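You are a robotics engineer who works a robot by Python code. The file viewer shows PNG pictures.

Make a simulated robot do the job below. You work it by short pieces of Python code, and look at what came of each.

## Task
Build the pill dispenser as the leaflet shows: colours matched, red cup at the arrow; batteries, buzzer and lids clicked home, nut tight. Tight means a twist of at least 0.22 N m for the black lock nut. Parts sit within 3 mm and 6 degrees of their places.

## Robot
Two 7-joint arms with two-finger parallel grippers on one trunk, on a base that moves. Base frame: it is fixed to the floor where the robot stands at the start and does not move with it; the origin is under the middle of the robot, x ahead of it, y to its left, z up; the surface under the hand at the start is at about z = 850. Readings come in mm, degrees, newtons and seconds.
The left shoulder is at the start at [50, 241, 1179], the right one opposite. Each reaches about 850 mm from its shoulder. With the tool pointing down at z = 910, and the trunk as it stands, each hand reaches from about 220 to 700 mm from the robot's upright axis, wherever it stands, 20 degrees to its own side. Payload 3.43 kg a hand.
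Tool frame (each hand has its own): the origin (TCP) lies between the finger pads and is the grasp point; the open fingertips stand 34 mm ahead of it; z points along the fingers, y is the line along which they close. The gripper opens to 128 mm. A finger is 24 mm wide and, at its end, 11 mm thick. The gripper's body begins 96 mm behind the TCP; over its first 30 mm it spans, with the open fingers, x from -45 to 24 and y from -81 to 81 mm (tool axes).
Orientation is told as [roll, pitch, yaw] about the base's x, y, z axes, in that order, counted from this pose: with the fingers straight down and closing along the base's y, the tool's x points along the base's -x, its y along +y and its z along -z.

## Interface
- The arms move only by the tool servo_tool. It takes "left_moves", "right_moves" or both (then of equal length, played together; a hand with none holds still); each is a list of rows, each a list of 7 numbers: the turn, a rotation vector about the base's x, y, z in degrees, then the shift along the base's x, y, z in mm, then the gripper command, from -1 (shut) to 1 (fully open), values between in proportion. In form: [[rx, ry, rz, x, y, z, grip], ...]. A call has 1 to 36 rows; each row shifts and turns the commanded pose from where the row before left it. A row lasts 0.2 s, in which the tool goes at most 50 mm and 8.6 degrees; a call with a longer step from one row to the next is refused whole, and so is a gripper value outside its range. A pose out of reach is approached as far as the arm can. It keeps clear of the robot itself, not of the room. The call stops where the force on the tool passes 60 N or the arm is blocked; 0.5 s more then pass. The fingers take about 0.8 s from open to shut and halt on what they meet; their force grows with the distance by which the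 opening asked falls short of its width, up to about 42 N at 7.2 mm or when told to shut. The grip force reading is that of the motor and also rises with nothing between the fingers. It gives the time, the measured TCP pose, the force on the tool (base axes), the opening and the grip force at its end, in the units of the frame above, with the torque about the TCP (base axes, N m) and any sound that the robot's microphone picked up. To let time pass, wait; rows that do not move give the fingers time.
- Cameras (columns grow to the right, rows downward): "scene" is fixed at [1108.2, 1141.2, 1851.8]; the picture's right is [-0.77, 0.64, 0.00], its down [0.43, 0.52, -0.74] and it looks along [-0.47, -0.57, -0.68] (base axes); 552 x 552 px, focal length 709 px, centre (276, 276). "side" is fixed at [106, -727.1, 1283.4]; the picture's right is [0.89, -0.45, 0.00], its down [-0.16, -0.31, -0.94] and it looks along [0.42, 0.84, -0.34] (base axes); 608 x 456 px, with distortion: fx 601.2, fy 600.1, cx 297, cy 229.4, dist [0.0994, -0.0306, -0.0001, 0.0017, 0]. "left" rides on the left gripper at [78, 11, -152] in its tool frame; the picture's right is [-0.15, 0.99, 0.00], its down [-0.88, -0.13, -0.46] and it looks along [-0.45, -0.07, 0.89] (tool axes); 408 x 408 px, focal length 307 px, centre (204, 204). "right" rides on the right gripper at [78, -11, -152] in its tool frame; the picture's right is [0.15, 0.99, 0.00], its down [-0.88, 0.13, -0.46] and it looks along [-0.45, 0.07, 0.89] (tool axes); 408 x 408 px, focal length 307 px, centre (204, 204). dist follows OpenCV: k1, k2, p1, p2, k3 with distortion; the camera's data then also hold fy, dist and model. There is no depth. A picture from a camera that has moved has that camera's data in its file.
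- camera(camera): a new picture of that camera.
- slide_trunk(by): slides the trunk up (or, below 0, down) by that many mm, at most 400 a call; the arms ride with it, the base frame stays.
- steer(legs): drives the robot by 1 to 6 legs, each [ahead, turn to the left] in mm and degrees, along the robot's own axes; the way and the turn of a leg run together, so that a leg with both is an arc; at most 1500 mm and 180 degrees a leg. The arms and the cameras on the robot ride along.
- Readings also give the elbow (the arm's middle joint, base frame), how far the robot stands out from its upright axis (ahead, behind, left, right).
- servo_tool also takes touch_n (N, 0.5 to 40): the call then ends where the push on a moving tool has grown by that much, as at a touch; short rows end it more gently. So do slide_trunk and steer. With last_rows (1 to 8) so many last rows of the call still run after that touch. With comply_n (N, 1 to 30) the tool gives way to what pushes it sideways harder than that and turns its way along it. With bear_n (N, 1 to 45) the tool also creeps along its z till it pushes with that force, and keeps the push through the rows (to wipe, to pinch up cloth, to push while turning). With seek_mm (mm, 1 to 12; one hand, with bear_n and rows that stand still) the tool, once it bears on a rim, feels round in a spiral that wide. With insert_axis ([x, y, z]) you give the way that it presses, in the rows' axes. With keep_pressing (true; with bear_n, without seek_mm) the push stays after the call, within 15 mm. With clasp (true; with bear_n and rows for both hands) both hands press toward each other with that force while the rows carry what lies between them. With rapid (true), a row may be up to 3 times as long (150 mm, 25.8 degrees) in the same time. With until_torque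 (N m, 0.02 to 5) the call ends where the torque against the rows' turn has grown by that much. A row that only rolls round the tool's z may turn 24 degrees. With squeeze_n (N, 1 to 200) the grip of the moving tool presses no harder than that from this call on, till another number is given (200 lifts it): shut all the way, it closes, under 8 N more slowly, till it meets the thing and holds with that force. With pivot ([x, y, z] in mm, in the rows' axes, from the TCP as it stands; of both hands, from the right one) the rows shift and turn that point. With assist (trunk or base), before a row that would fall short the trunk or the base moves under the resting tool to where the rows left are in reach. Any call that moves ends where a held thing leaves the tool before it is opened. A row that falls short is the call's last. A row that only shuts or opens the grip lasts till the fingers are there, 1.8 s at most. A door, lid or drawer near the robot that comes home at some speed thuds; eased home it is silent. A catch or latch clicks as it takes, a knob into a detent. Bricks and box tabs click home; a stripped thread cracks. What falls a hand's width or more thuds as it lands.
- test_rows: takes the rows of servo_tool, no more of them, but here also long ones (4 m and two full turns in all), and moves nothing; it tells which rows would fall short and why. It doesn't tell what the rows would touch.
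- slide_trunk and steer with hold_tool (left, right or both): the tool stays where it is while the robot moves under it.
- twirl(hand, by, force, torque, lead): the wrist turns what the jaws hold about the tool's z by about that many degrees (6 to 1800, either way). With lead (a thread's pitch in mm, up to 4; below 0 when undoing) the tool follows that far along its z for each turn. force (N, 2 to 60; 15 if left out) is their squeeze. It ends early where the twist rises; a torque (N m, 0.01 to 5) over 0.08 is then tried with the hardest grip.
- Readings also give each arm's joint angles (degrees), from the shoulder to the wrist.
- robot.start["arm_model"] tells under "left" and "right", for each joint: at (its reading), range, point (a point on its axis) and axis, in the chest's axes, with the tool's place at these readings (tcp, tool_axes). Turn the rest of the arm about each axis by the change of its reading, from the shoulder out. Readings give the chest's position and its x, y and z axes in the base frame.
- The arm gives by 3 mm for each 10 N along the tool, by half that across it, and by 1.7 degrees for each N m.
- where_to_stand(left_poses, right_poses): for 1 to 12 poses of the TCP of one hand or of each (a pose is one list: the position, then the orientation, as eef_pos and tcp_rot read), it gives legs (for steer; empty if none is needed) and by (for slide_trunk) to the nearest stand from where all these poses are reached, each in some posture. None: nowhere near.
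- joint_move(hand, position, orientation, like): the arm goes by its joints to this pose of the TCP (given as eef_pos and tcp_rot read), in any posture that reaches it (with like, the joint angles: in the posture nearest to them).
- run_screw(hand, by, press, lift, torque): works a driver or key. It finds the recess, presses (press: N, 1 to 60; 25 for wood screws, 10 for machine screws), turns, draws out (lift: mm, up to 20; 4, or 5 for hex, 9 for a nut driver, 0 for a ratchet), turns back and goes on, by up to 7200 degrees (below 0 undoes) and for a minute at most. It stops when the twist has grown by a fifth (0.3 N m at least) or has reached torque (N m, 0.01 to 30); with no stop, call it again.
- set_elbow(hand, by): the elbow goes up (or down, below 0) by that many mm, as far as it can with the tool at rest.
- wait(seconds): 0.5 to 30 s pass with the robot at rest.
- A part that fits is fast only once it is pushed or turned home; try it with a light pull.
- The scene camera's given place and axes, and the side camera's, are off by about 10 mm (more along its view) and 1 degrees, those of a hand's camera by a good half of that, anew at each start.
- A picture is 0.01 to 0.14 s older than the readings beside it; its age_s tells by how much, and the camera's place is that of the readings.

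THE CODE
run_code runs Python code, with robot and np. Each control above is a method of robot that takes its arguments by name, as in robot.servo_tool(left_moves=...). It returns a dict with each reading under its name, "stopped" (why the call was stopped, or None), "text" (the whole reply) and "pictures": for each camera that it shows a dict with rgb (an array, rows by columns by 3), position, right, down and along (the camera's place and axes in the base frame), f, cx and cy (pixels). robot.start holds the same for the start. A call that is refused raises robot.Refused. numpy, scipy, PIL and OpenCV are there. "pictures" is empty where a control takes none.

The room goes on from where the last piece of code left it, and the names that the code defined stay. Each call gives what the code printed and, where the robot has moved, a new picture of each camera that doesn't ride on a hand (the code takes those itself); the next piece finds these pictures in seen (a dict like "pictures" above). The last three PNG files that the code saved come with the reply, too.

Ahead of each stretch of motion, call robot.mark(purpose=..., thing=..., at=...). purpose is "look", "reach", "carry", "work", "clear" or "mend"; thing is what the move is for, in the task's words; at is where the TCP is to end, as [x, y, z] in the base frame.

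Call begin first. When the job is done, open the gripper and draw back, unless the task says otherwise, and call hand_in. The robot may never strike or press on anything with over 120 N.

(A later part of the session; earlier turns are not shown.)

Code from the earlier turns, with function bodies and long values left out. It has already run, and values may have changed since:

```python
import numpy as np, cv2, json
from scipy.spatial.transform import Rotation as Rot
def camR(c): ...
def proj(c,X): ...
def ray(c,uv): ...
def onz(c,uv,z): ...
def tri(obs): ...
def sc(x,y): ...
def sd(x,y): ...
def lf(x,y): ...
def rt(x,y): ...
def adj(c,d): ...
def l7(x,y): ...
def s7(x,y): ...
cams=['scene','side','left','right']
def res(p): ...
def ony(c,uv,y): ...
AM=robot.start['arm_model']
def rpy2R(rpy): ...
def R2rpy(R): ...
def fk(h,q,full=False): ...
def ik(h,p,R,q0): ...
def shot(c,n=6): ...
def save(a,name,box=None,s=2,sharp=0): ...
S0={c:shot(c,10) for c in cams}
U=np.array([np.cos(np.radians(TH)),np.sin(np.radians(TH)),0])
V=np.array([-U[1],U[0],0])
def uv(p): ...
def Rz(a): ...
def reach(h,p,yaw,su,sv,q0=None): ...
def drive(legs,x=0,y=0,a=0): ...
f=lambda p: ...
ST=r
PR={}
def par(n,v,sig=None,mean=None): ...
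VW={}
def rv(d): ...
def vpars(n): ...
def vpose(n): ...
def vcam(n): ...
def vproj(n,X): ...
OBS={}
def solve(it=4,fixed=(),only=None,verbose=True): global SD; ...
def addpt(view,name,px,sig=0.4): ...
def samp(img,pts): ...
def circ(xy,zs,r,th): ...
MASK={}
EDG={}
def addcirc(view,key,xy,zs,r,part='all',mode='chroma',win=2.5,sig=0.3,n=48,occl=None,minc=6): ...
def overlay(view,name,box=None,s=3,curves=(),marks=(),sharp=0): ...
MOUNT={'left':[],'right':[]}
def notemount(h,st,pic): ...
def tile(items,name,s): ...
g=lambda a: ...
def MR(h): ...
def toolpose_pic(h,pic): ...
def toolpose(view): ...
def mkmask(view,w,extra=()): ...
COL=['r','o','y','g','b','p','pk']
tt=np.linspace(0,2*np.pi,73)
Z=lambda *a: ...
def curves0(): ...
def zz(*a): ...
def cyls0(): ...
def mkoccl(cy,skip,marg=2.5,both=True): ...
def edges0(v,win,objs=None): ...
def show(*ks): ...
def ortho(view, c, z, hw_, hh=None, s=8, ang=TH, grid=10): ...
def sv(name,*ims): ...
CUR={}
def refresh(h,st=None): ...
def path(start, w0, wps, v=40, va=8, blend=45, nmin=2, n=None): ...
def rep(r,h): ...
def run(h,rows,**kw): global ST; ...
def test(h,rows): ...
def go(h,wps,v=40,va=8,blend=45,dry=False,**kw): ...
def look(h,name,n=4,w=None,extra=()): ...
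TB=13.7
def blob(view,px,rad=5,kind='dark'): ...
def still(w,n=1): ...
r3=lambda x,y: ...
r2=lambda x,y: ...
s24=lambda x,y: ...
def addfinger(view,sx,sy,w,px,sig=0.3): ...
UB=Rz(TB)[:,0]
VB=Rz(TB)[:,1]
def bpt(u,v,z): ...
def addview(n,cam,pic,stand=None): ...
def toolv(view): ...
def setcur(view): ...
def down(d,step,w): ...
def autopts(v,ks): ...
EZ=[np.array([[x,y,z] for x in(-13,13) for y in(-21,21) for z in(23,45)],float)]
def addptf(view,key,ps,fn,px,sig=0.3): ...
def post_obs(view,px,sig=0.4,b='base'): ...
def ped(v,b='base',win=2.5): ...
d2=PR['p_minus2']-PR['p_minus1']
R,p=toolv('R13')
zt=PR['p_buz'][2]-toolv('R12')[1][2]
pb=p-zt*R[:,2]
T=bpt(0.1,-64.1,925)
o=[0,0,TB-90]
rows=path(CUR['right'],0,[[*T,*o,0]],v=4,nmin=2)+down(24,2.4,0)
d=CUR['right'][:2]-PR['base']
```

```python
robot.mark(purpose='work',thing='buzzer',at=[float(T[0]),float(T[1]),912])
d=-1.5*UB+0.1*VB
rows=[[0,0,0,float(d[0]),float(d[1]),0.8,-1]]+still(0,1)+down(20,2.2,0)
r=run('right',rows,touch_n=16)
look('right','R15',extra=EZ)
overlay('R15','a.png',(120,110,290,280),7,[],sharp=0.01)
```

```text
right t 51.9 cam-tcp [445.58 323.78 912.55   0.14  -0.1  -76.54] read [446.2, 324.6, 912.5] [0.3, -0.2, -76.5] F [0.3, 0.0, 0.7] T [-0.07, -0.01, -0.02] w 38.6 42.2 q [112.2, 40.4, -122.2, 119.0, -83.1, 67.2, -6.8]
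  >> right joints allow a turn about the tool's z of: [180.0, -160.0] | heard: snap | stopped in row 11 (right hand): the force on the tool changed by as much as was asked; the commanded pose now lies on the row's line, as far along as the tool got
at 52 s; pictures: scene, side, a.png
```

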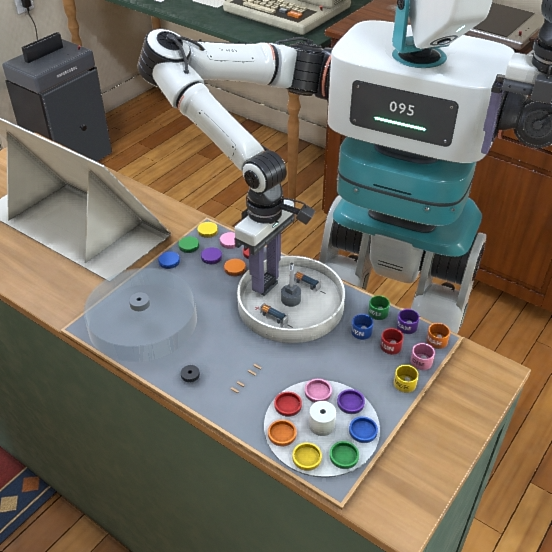

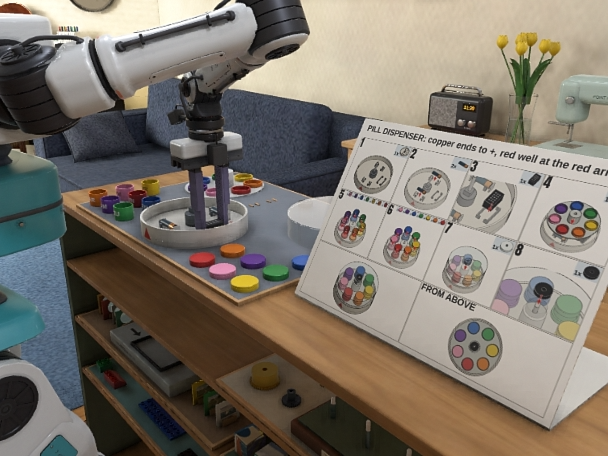

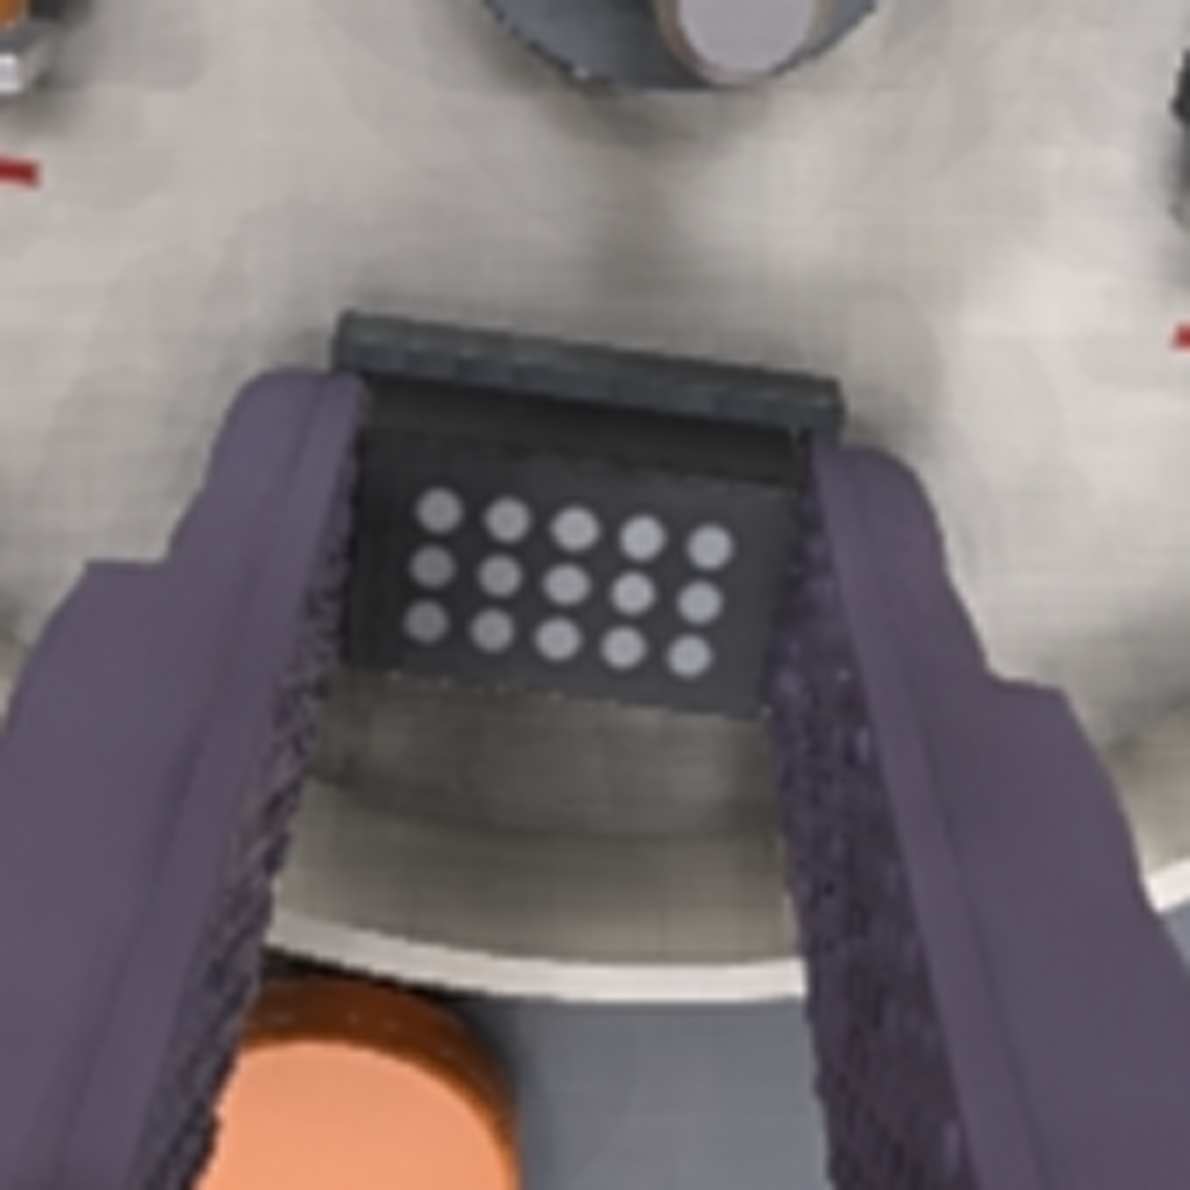

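```python
sc0=vcam('scene0'); sd0=vcam('side0')
tl=tri([(sd0,(290+305/4,110+35/4)),(sc0,(106,167))]); bl=tri([(sd0,(290+20/4,110+735/4)),(sc0,(170,234)),(vcam('R0'),rt(1220,353)),(vcam('L0'),lf(247,533))])
print(tl,uv(tl[0]),bl,uv(bl[0]))
for k in COL: print(k,PR['lid_'+k],uv(np.r_[PR['lid_'+k],0]), PR['cup_'+k],uv(np.r_[PR['cup_'+k],0]))
print(uv(PR['p_cover']))
save(S0['scene']['rgb'],'a.png',(0,100,220,300),5)
print(ST['right_elbow'],ST['left_elbow'],ST['chest position'],ST['robot x, y, heading'])
```

```text
(array([ 628.69,   77.96, 1114.5 ]), [array([-1.2,  0.2]), array([-1. , -0.1])]) [[ 629.4   -72.05 1114.5 ]] (array([484.39,  39.21, 854.45]), [array([0.3, 0.4]), array([ 0.7, -0.2]), array([-0.2,  1. ]), array([-0.1, -0.3])]) [[480.03 -75.79 854.45]]
r [389.22 216.43] [[429.2  118.84   0.  ]] [363.99 595.12] [[493.72 492.84   0.  ]]
o [451.8  231.13] [[493.47 118.41   0.  ]] [286.72 642.7 ] [[429.8  557.26   0.  ]]
y [419.21  91.67] [[429.01  -9.47   0.  ]] [411.31 672.47] [[557.9 556.9   0. ]]
g [481.51 106.35] [[493.02  -9.86   0.  ]] [317.08 517.93] [[429.98 428.85   0.  ]]
b [543.89 121.3 ] [[557.16  -9.99   0.  ]] [379.22 532.78] [[493.87 428.67   0.  ]]
p [466.44 168.87] [[493.07  54.46   0.  ]] [301.89 580.28] [[429.88 493.02   0.  ]]
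pk [404.06 154.2 ] [[428.98  54.87   0.  ]] [349.08 657.6 ] [[493.93 557.08   0.  ]]
[[716.89  64.48 916.07]]
[454.7, 48.8, 1263.7] [-170.2, 749.1, 1385.5] [23.0, 322.3, 1179.2] [24.2, 323.9, 24.2]
at 52 s; pictures: a.png
```

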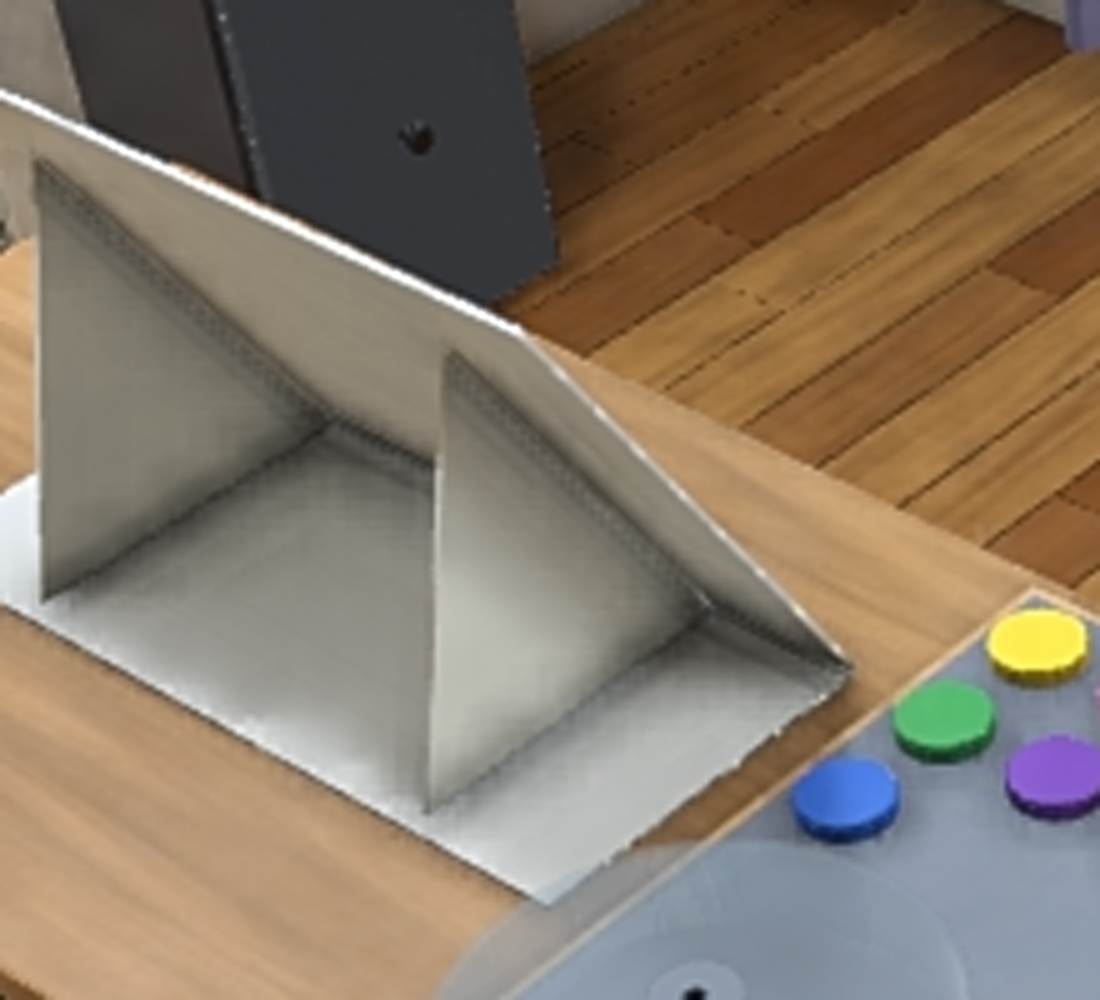

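```python
CH=np.array([23.0,322.7,1179.0]); HD=24.2
def ikw(h,pose,q0):
    return ik(h,Rz(HD).T@(np.array(pose[:3],float)-CH),Rz(HD).T@rpy2R(pose[3:6]),np.array(q0,float))
def elbow(h,q): return CH+Rz(HD)@fk(h,q,True)[2][3]
for q4 in(2,10,20,30,40):
    q=np.array(AM['left']['at']); q[3]=q4; P_=fk('left',q,True)[2]; print(q4,np.linalg.norm(P_[5]-P_[1]))
print(CH+Rz(HD)@fk('right',ST['right_joint angles'])[0],ST['right_eef_pos'])
rng=np.random.default_rng(0)
for seed in [(100,10,110,50,70,80,0),(100,10,-110,50,-70,80,0),(100,10,110,50,-70,80,0),(100,10,-110,50,70,80,0)]:
    q,e=ikw('left',[560,640,960,0,0,103.7],seed); print(seed,q.round(),round(e,2),elbow('left',q))
```

```text
2 610.7623215202694
10 611.320790023739
20 607.8328439319539
30 599.7202005239019
40 587.0446547492295
[445.34 324.37 911.88] [446.2, 324.6, 912.5]
(100, 10, 110, 50, 70, 80, 0) [ 92. -19. 110.   4.  70.  93. -86.] 10.18 [ 276.62  611.86 1184.52]
(100, 10, -110, 50, -70, 80, 0) [  97.   -1. -107.   34.  -72.   86.  -67.] 0.01 [ 260.84  667.55 1209.64]
(100, 10, 110, 50, -70, 80, 0) [ 93. -18. 145.   4.  36.  92. -85.] 10.18 [ 277.17  608.6  1180.1 ]
(100, 10, -110, 50, 70, 80, 0) [ 106.   -8. -145.   34.  -32.   77.  -75.] 0.01 [ 263.62  637.98 1246.94]
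at 52 s; pictures: none, as the robot has not moved
```

```python
def uvp(u,v,z): return u*U+v*V+[0,0,z]
refresh('left'); refresh('right')
oc=[0,8,170]; Rc=rpy2R(oc); GC=np.r_[PR['car'],zz('h_hub')-19]-34*Rc[:,2]*1.0; print(GC,Rc[:,2])
# hub's axis passes through the pad middle 10 mm above the tips
GC=np.r_[PR['car'],zz('h_hub')-9]-24*Rc[:,2]; HC=GC-70*Rc[:,2]; print(GC,HC)
ql=(97,-1,-107,34,-72,86,0)
for p,o in[(HC,oc),(GC,oc),(GC+[0,0,40],oc),(GC+[-20,-20,100],oc),(np.r_[PR['base'],1030],[0,8,80]),(np.r_[PR['base'],950],[0,8,80])]:
    q,e=ikw('left',[*p,*o],ql); print(q.round(),round(e,2),elbow('left',q))
print(test('left',path(CUR['left'],128,[[*HC,*oc,70]])))
c=CUR['right']; o=[0,0,TB-90]; W=uvp(429,-10,1010)
rowsR=still(50)+path(c,50,[[c[0],c[1],975,*o,52],[*W,*o,58]],v=36,blend=45); print(test('right',rowsR))
```

```text
[582.9  642.41 914.11] [ 0.14 -0.02 -0.99]
[584.27 642.17 914.21] [574.68 643.86 983.53]
[ 100.    5. -105.   44.  -73.   79.    3.] 0.0 [ 245.74  697.78 1226.66]
[  93.    2. -107.   39.  -75.   73.    1.] 0.0 [ 256.05  683.7  1187.37]
[  96.    3. -106.   39.  -74.   77.    1.] 0.0 [ 254.24  684.77 1208.03]
[ 104.    6. -104.   50.  -73.   81.    8.] 0.0 [ 240.19  700.43 1246.71]
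[103.  -2. -90.  79. -72.  86. -43.] 0.0 [ 257.    658.91 1248.94]
[ 97.  -2. -97.  81. -77.  78. -43.] 0.0 [ 262.58  661.75 1212.22]
left hand would fall short: row 14, 15, 16, 17, 18, 19, 20, 21 (row 14: joint 1, 2 at its end (1 is at the shoulder); short by 25.0 mm and 7.0 degrees; another posture of the arm reaches the last pose; with assist the robot looks for a place from which the rows are in reach)
every row is in reach
at 52 s; pictures: scene, side
```

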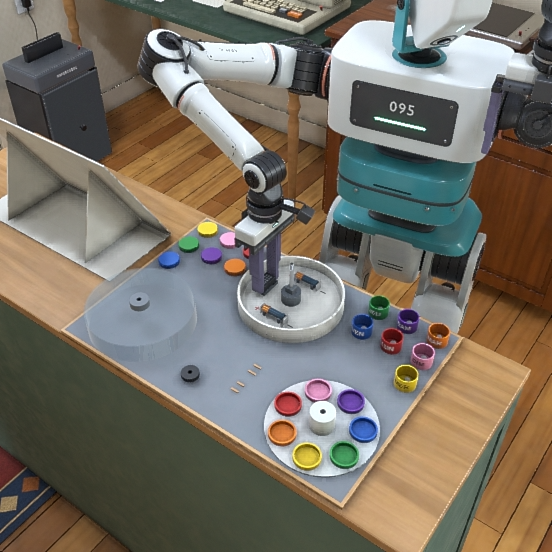

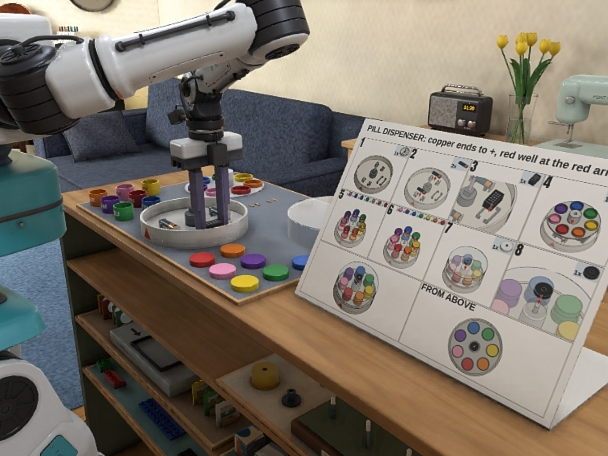

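```python
robot.mark(purpose='clear',thing='buzzer',at=[float(x) for x in W])
r=run('right',rowsR)
look('right','R16')
for win in(4,2):
    edges0('R16',win,['base','lid']); ped('R16'); solve(2)
overlay('R16','a.png',None,3,curves0())
q0=np.array(ST['left_joint angles']); q1,_=ikw('left',[*HC,*oc],ql)
for t in np.linspace(0,1,9):
    q=q0+(q1-q0)*t; p,R=fk('left',q); print(CH+Rz(HD)@p,(Rz(HD)@R)[:,2],elbow('left',q))
```

```text
right t 55.3 cam-tcp [ 418.27   92.67 1009.63   -0.02    0.49  -76.26] read [418.5, 91.3, 1008.8] [0.1, 0.4, -76.3] F [0.2, 0.0, 0.6] T [0.02, 0.0, 0.02] w 57.9 0.0 q [133.8, 97.6, -115.0, 137.1, -79.7, 106.0, -37.3]
  >> right joints allow a turn about the tool's z of: [210.0, -130.0]
rms 1.32 4687
rms 1.31 4679
[  96.5   618.99 1205.84] [ 0. -0. -1.] [-169.22  749.12 1385.5 ]
[ 137.96  677.64 1238.21] [ 0.29 -0.29 -0.91] [-188.53  796.6  1309.33]
[ 181.16  744.87 1234.47] [ 0.46 -0.5  -0.73] [-170.59  835.28 1231.78]
[ 245.34  787.13 1193.4 ] [ 0.51 -0.64 -0.57] [-117.99  860.99 1167.57]
[ 329.61  781.88 1132.5 ] [ 0.46 -0.73 -0.5 ] [ -40.2   869.5  1128.09]
[ 413.29  733.   1068.91] [ 0.34 -0.76 -0.55] [  48.81  857.54 1118.73]
[ 477.8   671.6  1011.81] [ 0.2  -0.68 -0.7 ] [ 133.93  823.74 1137.85]
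[525.68 636.63 973.76] [ 0.1  -0.43 -0.89] [ 202.31  769.25 1177.69]
[574.68 643.86 983.53] [ 0.14 -0.02 -0.99] [ 245.74  697.78 1226.66]
at 55 s; pictures: scene, side, a.png
```

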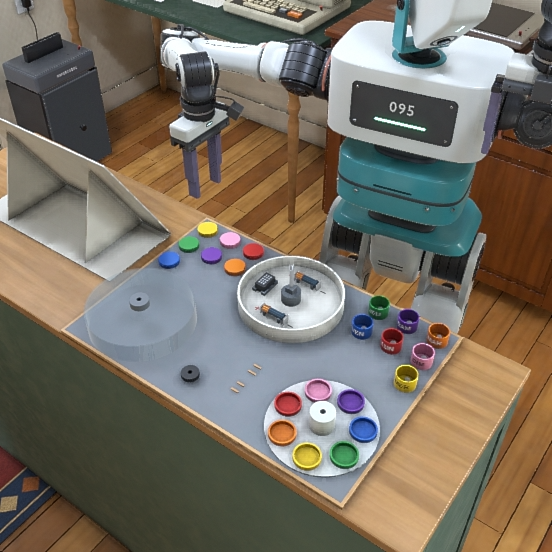

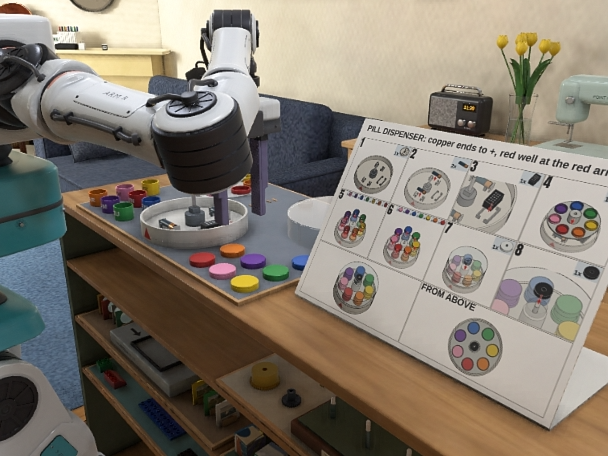

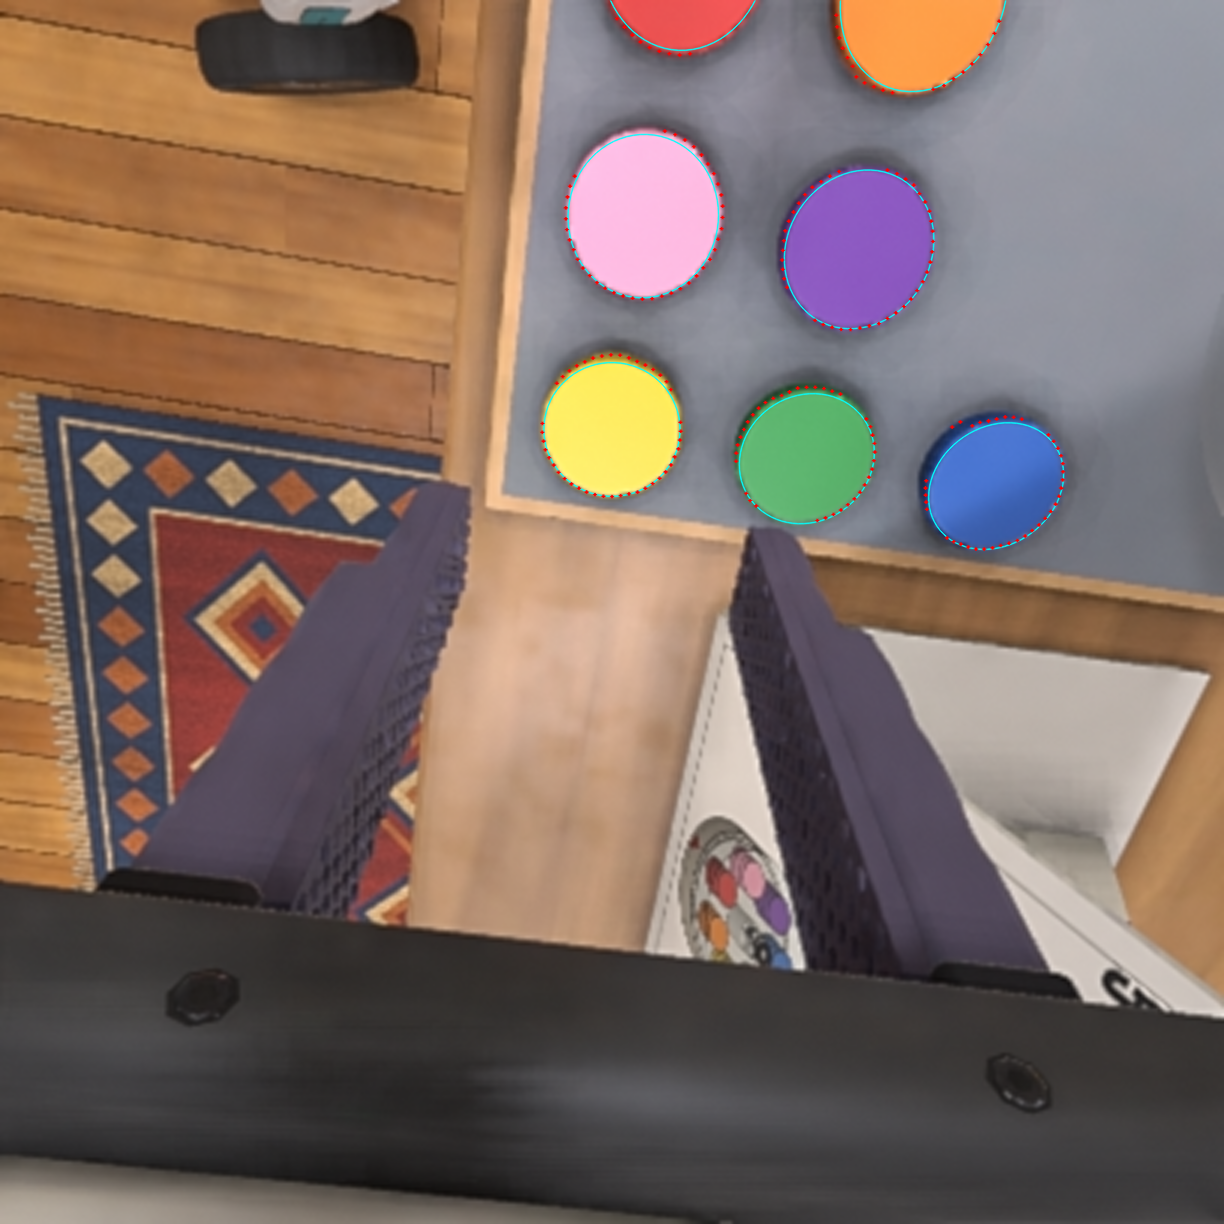

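```python
GC=np.r_[PR['car'],zz('h_hub')-9]-24*Rc[:,2]; HC=GC-115*Rc[:,2]
q1,e=ikw('left',[*HC,*oc],ql); print(HC,q1,e)
robot.mark(purpose='reach',thing='carousel',at=[float(x) for x in GC])
r=robot.joint_move(hand='left',position=[float(x) for x in HC],orientation=[float(x) for x in oc],like=[float(x) for x in q1])
ST=r; CUR['left'][5]=170; refresh('left',r); rep(r,'left')
look('left','L2')
overlay('L2','a.png',None,3,curves0())
```

```text
[ 568.34  645.01 1028.31] [ 104.01    6.2  -104.13   45.03  -71.78   83.19    3.1 ] 0.0016160942066029851
left t 60.0 cam-tcp [ 566.74  647.22 1029.85   -0.15    8.07  170.03] read [568.4, 645.4, 1028.2] [-0.2, 8.0, 170.1] F [0.4, 0.0, 0.1] T [-0.03, 0.03, 0.0] w 128.0 0.0 q [104.0, 6.6, -103.7, 45.7, -72.4, 83.2, 3.6]
at 60 s; pictures: scene, side, a.png
```

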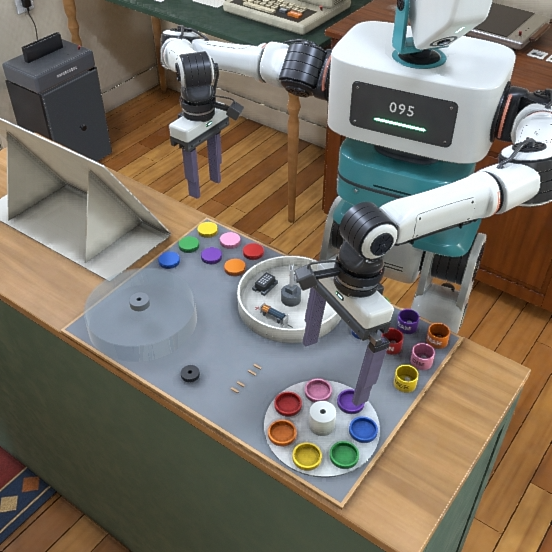

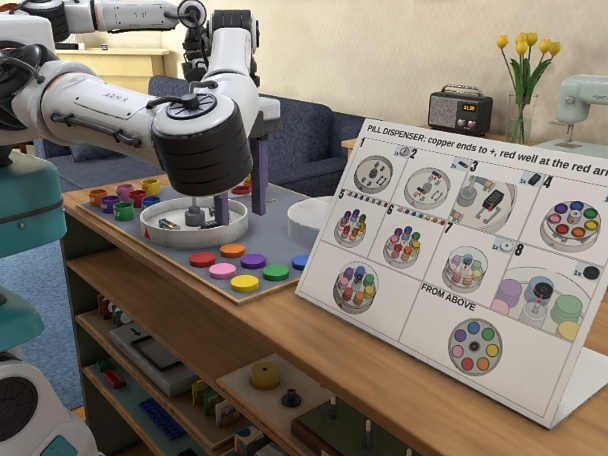

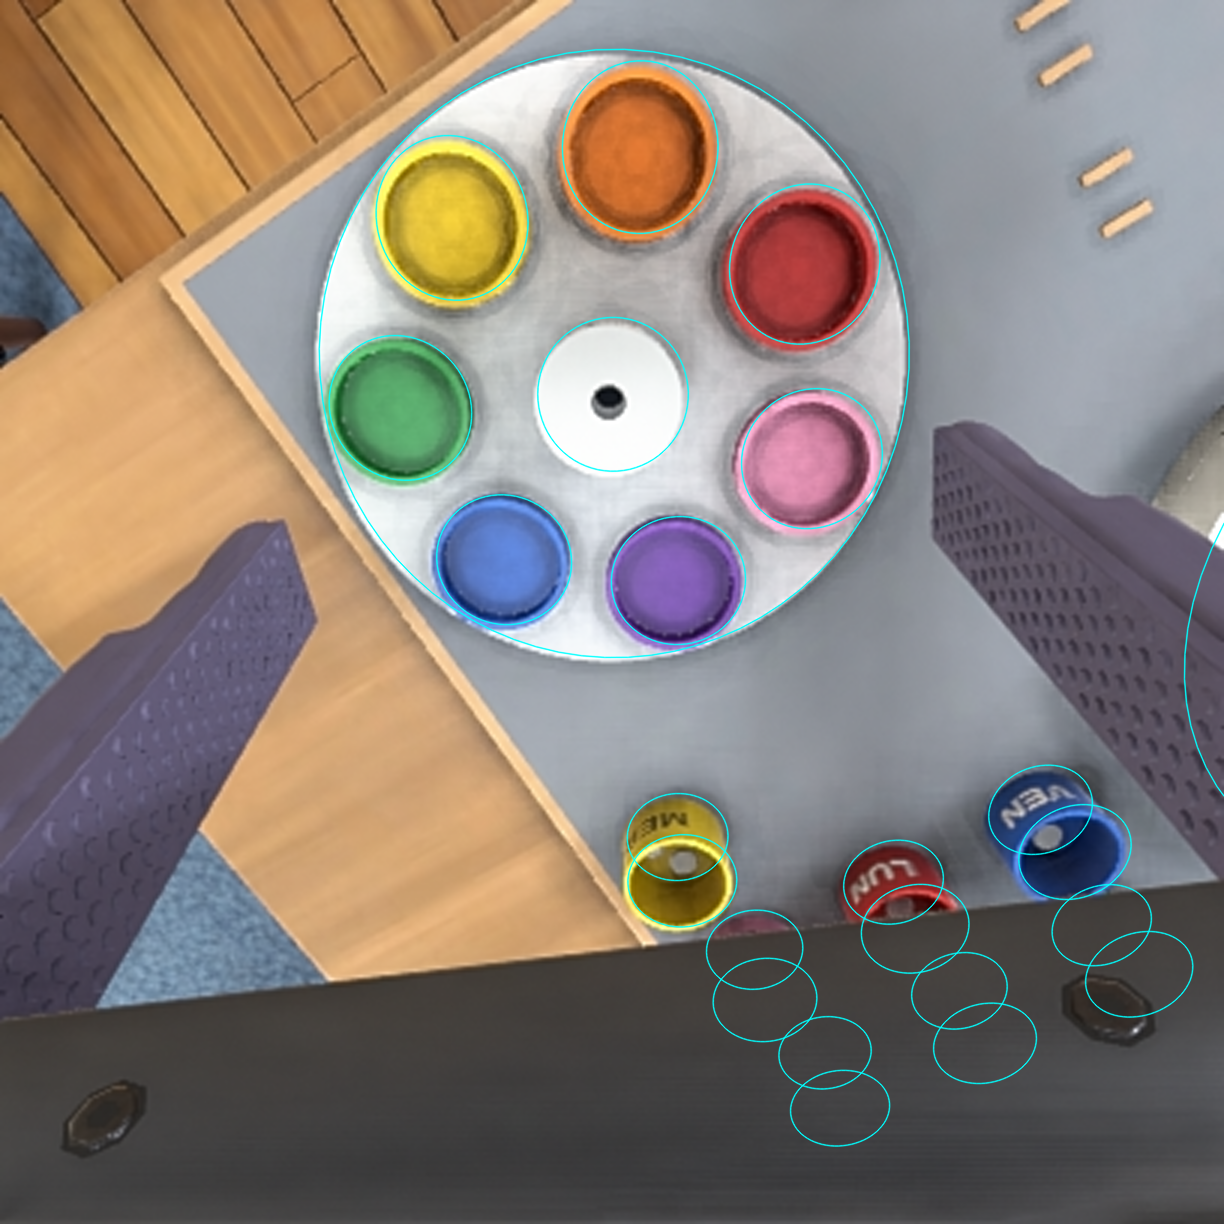

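```python
for c in cams: par('bias_'+c,0.2,0.4)
_addcirc=addcirc
def addcirc(view,key,xy,zs,r,part='all',mode='chroma',**kw):
    n=_addcirc(view,key,xy,zs,r,part,mode,**kw)
    if n and mode=='chroma':
        ps,f,w=OBS[(view,key)]; b='bias_'+VW[view]['cam']; sig=kw.get('sig',0.3)
        OBS[(view,key)]=(ps+[b],lambda:f()+PR[b][0]/sig,w)
    return n
for st_,v in[(ST,'L2')]: notemount('left',ST,VW[v]['pic'])
print(np.array(MOUNT['left']))
edges0('L2',4); solve(2)
for v in['scene0','side0','L0','L1','R0','R1','L2']: edges0(v,2)
for v in['R2','R3','R8','R9','R13','R14','R16']: edges0(v,2,['lid','cup','well','car'])
OBS.pop(('R16','rim'),None)
solve(3)
show('cam_left','tip_left','cam_right','tip_right','v_L1','v_L2','z_mat','car','base','h_hub','r_hub','h_well','r_well','h_plate','r_plate','h_cup','r_cup','h_lid','r_lid','h_ped','h_post','h_base',*['bias_'+c for c in cams])
print(setcur('L2'))
overlay('L2','a.png',(90,0,330,240),5,curves0())
```

```text
[[  77.11   13.2  -151.98  -20.05  -23.15   96.47]
 [  77.37   12.15 -151.26  -20.1   -23.21   96.27]
 [  75.92   10.05 -152.76  -20.05  -23.1    96.46]]
rms 1.29 5182
rms 1.25 5199
cam_left [-0.09  0.9   0.06 -2.87  1.01 12.69] [0.07 0.08 0.06 0.69 0.73 1.08]
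tip_left [ 1.22 -0.11 -0.7 ] [0.54 0.53 1.06]
cam_right [ 0.23 -0.31 -0.1   2.93 -3.26  1.86] [0.06 0.06 0.05 0.44 0.64 1.05]
tip_right [0.47 0.84 0.97] [0.45 0.4  1.06]
v_L1 [ 0.02 -0.01  0.07  0.02 -0.01  0.08] [0.06 0.06 0.05 0.53 0.52 0.53]
v_L2 [ 0.02  0.01 -0.09  0.33 -0.47  0.11] [0.06 0.06 0.05 0.53 0.52 0.47]
z_mat [859.91] [1.2]
car [587.35 642.31] [0.44 0.43]
base [430.6  386.15] [0.37 0.37]
h_hub [39.74] [0.32]
r_hub [22.19] [0.08]
h_well [11.35] [0.28]
r_well [23.74] [0.07]
h_plate [5.28] [0.25]
r_plate [97.41] [0.16]
h_cup [29.08] [0.32]
r_cup [20.42] [0.1]
h_lid [9.07] [0.23]
r_lid [22.2] [0.08]
h_ped [33.08] [0.27]
h_post [104.72] [0.35]
h_base [34.09] [0.19]
bias_scene [-0.17] [0.05]
bias_side [0.13] [0.06]
bias_left [-0.21] [0.05]
bias_right [-0.17] [0.06]
[ 567.99  646.08 1029.19   -0.19    8.07  170.14]
at 60 s; pictures: a.png
```

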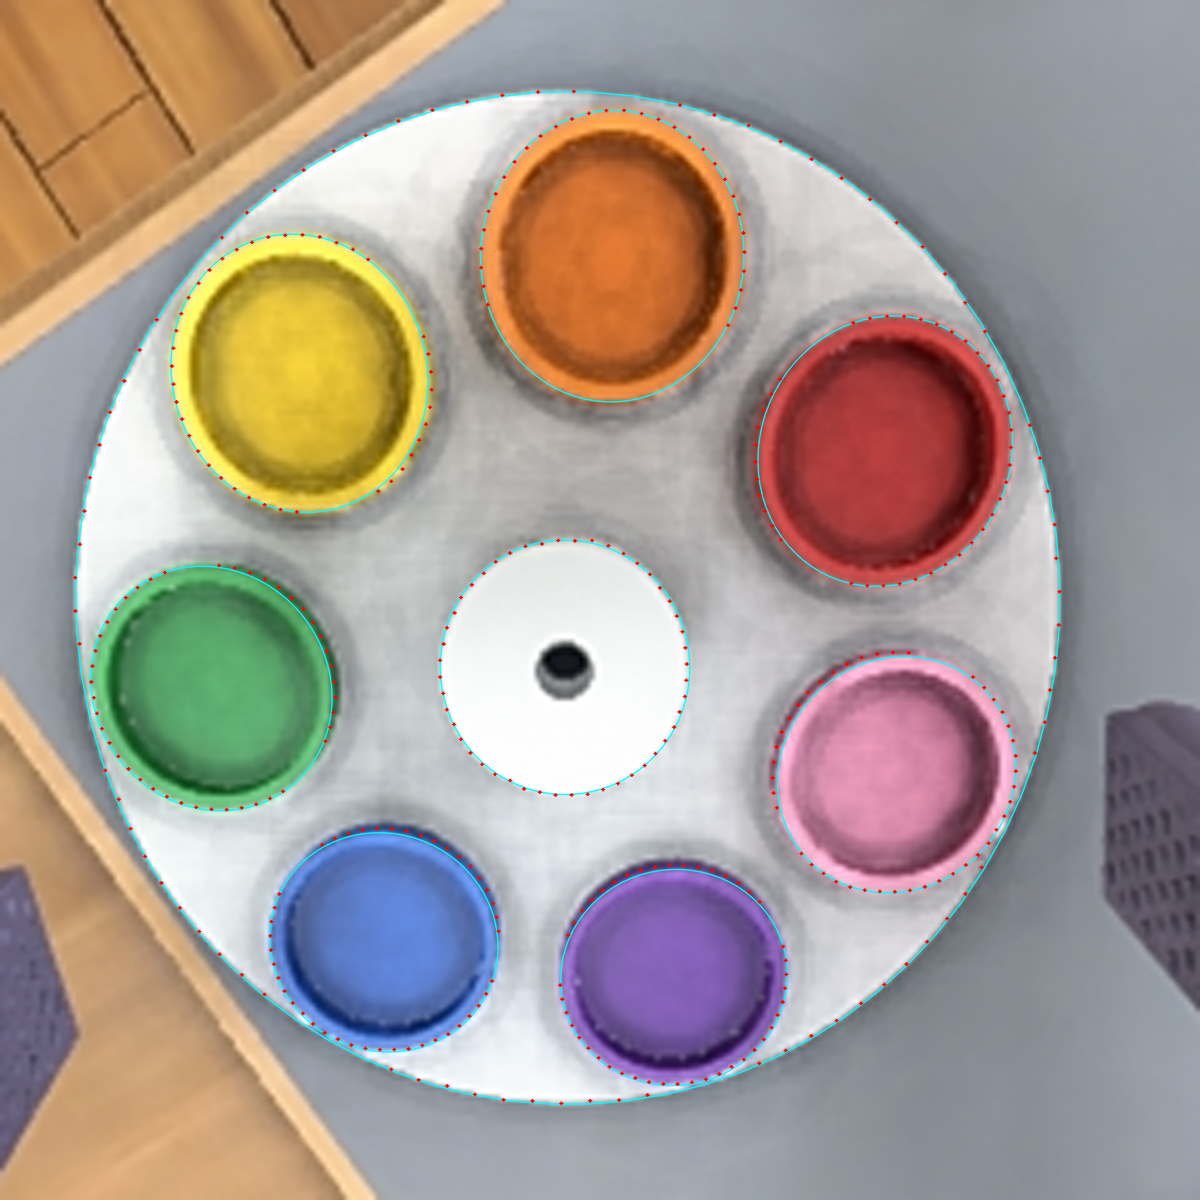

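```python
GC=np.r_[PR['car'],zz('h_hub')-11]-24*Rc[:,2]; print(GC)
rows=path(CUR['left'],128,[[*(GC-45*Rc[:,2]),*oc,64],[*GC,*oc,58]],v=26,blend=10)+still(0)
print(test('left',rows))
r=run('left',rows)
look('left','L3')
overlay('L3','a.png',None,3,curves0())
```

```text
[584.06 642.89 912.42]
every row is in reach
left t 63.1 cam-tcp [583.85 641.51 911.41  -0.12   7.79 169.79] read [583.4, 641.3, 911.3] [-0.1, 7.8, 169.8] F [-0.7, 1.4, -0.2] T [-0.11, 0.11, -0.04] w 42.9 41.7 q [92.0, 2.1, -106.1, 38.3, -76.2, 73.9, 0.5]
  >> left joints allow a turn about the tool's z of: [170.0, -170.0]
at 63 s; pictures: scene, side, a.png
```

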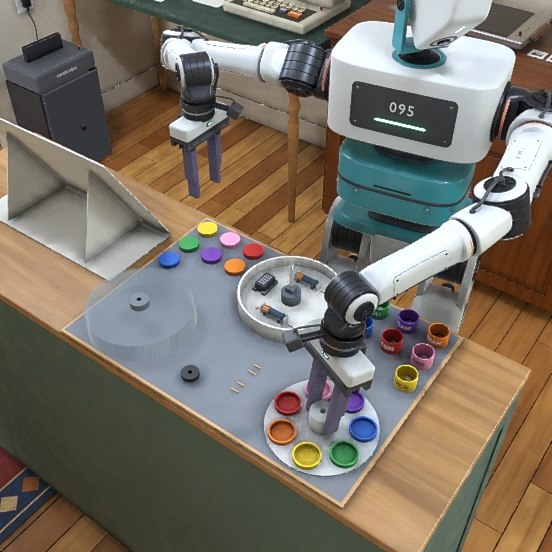

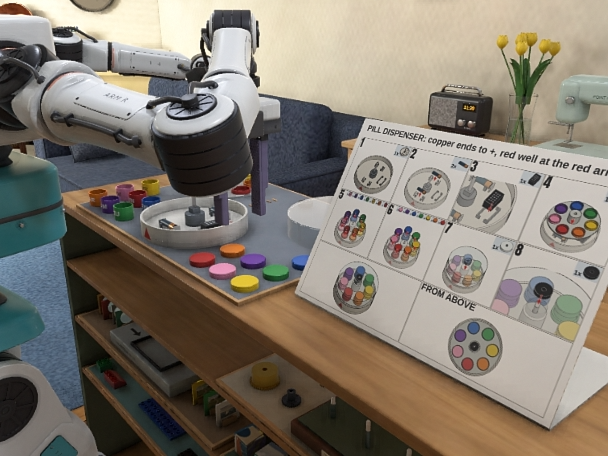

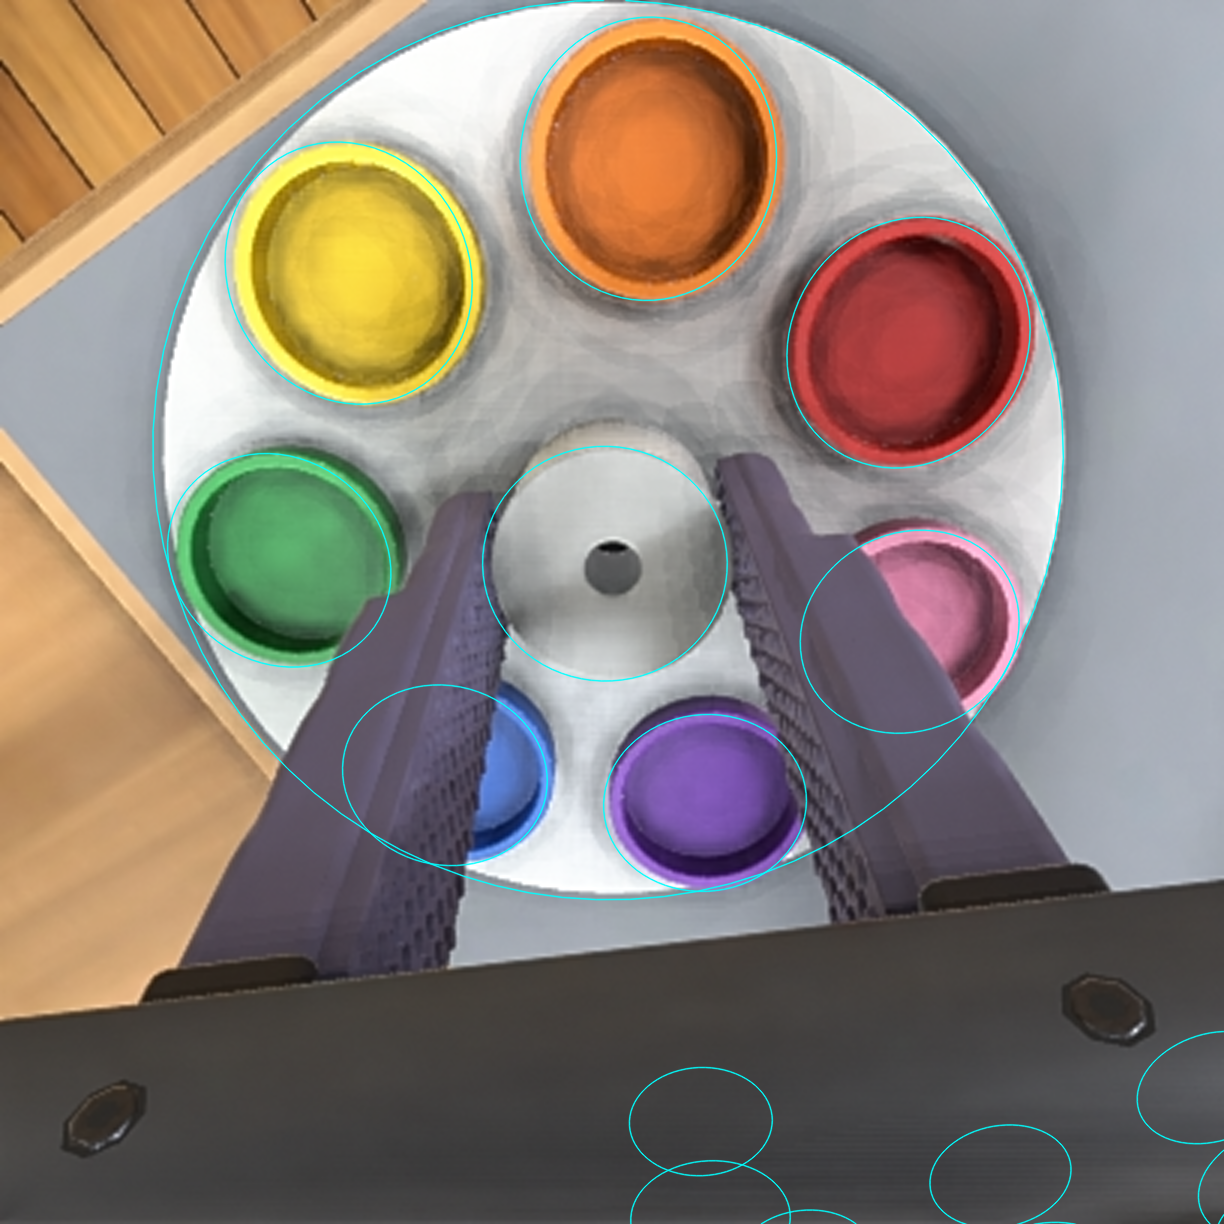

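```python
def addF(view,key,ps,fn,part='all',mode='chroma',win=2.5,sig=0.3,n=48,occl=None,minc=6,okf=None):
    th=np.linspace(0,2*np.pi,n,endpoint=False); X=fn(th); R,p=vpose(view)
    OBS.pop((view,key),None); EDG.pop((view,key),None)
    if ((X-p)@R[:,2]).min()<30: return 0
    px=vproj(view,X); t=vproj(view,fn(th+0.01))-px; t/=np.linalg.norm(t,axis=1)[:,None]
    nr=np.c_[t[:,1],-t[:,0]]; nr*=np.sign(np.sum(nr*(px-px.mean(0)),1))[:,None]
    d=p-X; d/=np.linalg.norm(d,axis=1)[:,None]; rad=X-X.mean(0); rad/=np.linalg.norm(rad,axis=1)[:,None]; face=np.sum(d*rad,1)
    ok={'all':face<9,'far':face<-0.02,'near':face>0.04}[part]
    lab=VW[view]['lab']; h,w=lab.shape[:2]
    ok&=(px[:,0]>4)&(px[:,0]<w-4)&(px[:,1]>4)&(px[:,1]<h-4)
    if view in MASK: ok&=samp(MASK[view][...,None].astype(np.float32),px)[:,0]<0.01
    if occl is not None: ok&=~occl(view,X)
    if okf is not None: ok&=okf(px,X)
    if ok.sum()<5: return 0
    s=np.arange(-win-1,win+1.01,0.25); Q=px[:,None]+s[None,:,None]*nr[:,None]
    if mode=='chroma':
        I=samp(VW[view]['pic']['rgb'].astype(np.float32),Q); I=I-I.mean(2,keepdims=True)
        a=I[:,:4].mean(1)-I[:,-4:].mean(1); an=np.linalg.norm(a,axis=1); F=np.einsum('nsk,nk->ns',I,a/(an[:,None]+1e-6)); G=F[:,:-4]-F[:,4:]
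        ok&=np.linalg.norm(I[:,:4].mean(1),axis=1)>np.linalg.norm(I[:,-4:].mean(1),axis=1)+8
    else:
        F=samp(lab,Q)[...,0]*2.55
        G={'bright':lambda:F[:,:-4]-F[:,4:],'dark':lambda:F[:,4:]-F[:,:-4],'ridge':lambda:F[:,2:-2]-F.min(1,keepdims=True),'any':lambda:np.abs(F[:,4:]-F[:,:-4])}[mode]()
    sg=s[2:-2]; j=G.argmax(1); gm=G.max(1); ok&=(gm>minc)&(j>0)&(j<len(sg)-1)
    W=np.clip(G-(0.8 if mode=='ridge' else 0.55)*gm[:,None],0,None)*(np.abs(sg[None]-sg[j][:,None])<=1.5); e=(W*sg).sum(1)/(W.sum(1)+1e-9)
    if ok.sum()<5: return 0
    E=(px+e[:,None]*nr)[ok]; nr=nr[ok]; th=th[ok]; EDG[(view,key)]=E
    b=PR['bias_'+VW[view]['cam']][0] if mode=='chroma' else 0
    OBS[(view,key)]=(vpars(view)+list(ps),lambda:(np.sum((vproj(view,fn(th))-E)*nr,1)+b)/sig,min(1,12/n))
    return ok.sum()
def bodyc(name,cx,cy,z,r):
    def fn(th):
        b=PR[name]; R=Rot.from_euler('xyz',b[3:],degrees=True).as_matrix()
        return np.stack([cx+r*np.cos(th),cy+r*np.sin(th),np.full(len(th),z)],1)@R.T+b[:3]
    return fn
WA={k:np.radians(i*360/7) for i,k in enumerate(COL)}
RW=np.mean([np.linalg.norm(PR['well_'+k]-PR['car']) for k in COL]); print(RW)
G=dict(hw=PR['h_well'][0],rw=PR['r_well'][0],hp=PR['h_plate'][0],rp=PR['r_plate'][0],hh=PR['h_hub'][0],rh=PR['r_hub'][0],hc=PR['h_cup'][0],rc=PR['r_cup'][0],hl=PR['h_lid'][0],rl=PR['r_lid'][0])
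def wellxy(k): return RW*np.cos(WA[k]),RW*np.sin(WA[k])
def car_edges(v,name,win,cols=COL,occl=None,plate=True):
    for k in cols:
        addF(v,name+k+'t',[name],bodyc(name,*wellxy(k),G['hw'],G['rw']),'far',win=win,occl=occl); addF(v,name+k+'b',[name],bodyc(name,*wellxy(k),G['hp'],G['rw']),'near',win=win,occl=occl)
def car_curves(name): return [bodyc(name,*wellxy(k),G['hw'],G['rw'])(tt) for k in COL]+[bodyc(name,0,0,G['hp'],G['rp'])(tt),bodyc(name,0,0,G['hh'],G['rh'])(tt),bodyc(name,0,0,G['hh'],5.2)(tt)]
def fitonly(view,free,it=3):
    fx=[n for n in PR if n not in free]; solve(it,fixed=set(fx),only=lambda k:k[0]==view if isinstance(view,str) else k[0] in view)
par('carL3',[*PR['car'],zz(),0,0,-76.55],[20,20,20,5,5,10])
for win in(4,2,2):
    car_edges('L3','carL3',win); addF('L3','hole',['carL3'],bodyc('carL3',0,0,G['hh'],5.2),'all','dark',win=win,n=24); fitonly('L3',['carL3'])
show('carL3'); overlay('L3','a.png',None,3,car_curves('carL3'))
def inhand(view,name):
    R,p=toolv(view); b=PR[name]; return R.T@Rot.from_euler('xyz',b[3:],degrees=True).as_matrix(),R.T@(b[:3]-p)
def toolfor(ih,pos,rpy):
    Rb=Rot.from_euler('xyz',rpy,degrees=True).as_matrix(); R=Rb@ih[0].T; return np.r_[np.array(pos)-R@ih[1],R2rpy(R)]
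ih=inhand('L3','carL3'); print(ih[1],toolfor(ih,[*PR['base'],zz('h_post')+12],[0,0,TB+180]))
```

```text
70.21420587651131
rms 1.41 250
rms 1.08 238
rms 1.07 237
carL3 [586.79 641.06 859.15   0.18   0.02 -76.32] [0.04 0.04 0.09 0.08 0.08 0.03]
[-4.14  0.03 52.18] [ 431.1   388.95 1028.9    -0.03    7.64   79.81]
at 63 s; pictures: a.png
```

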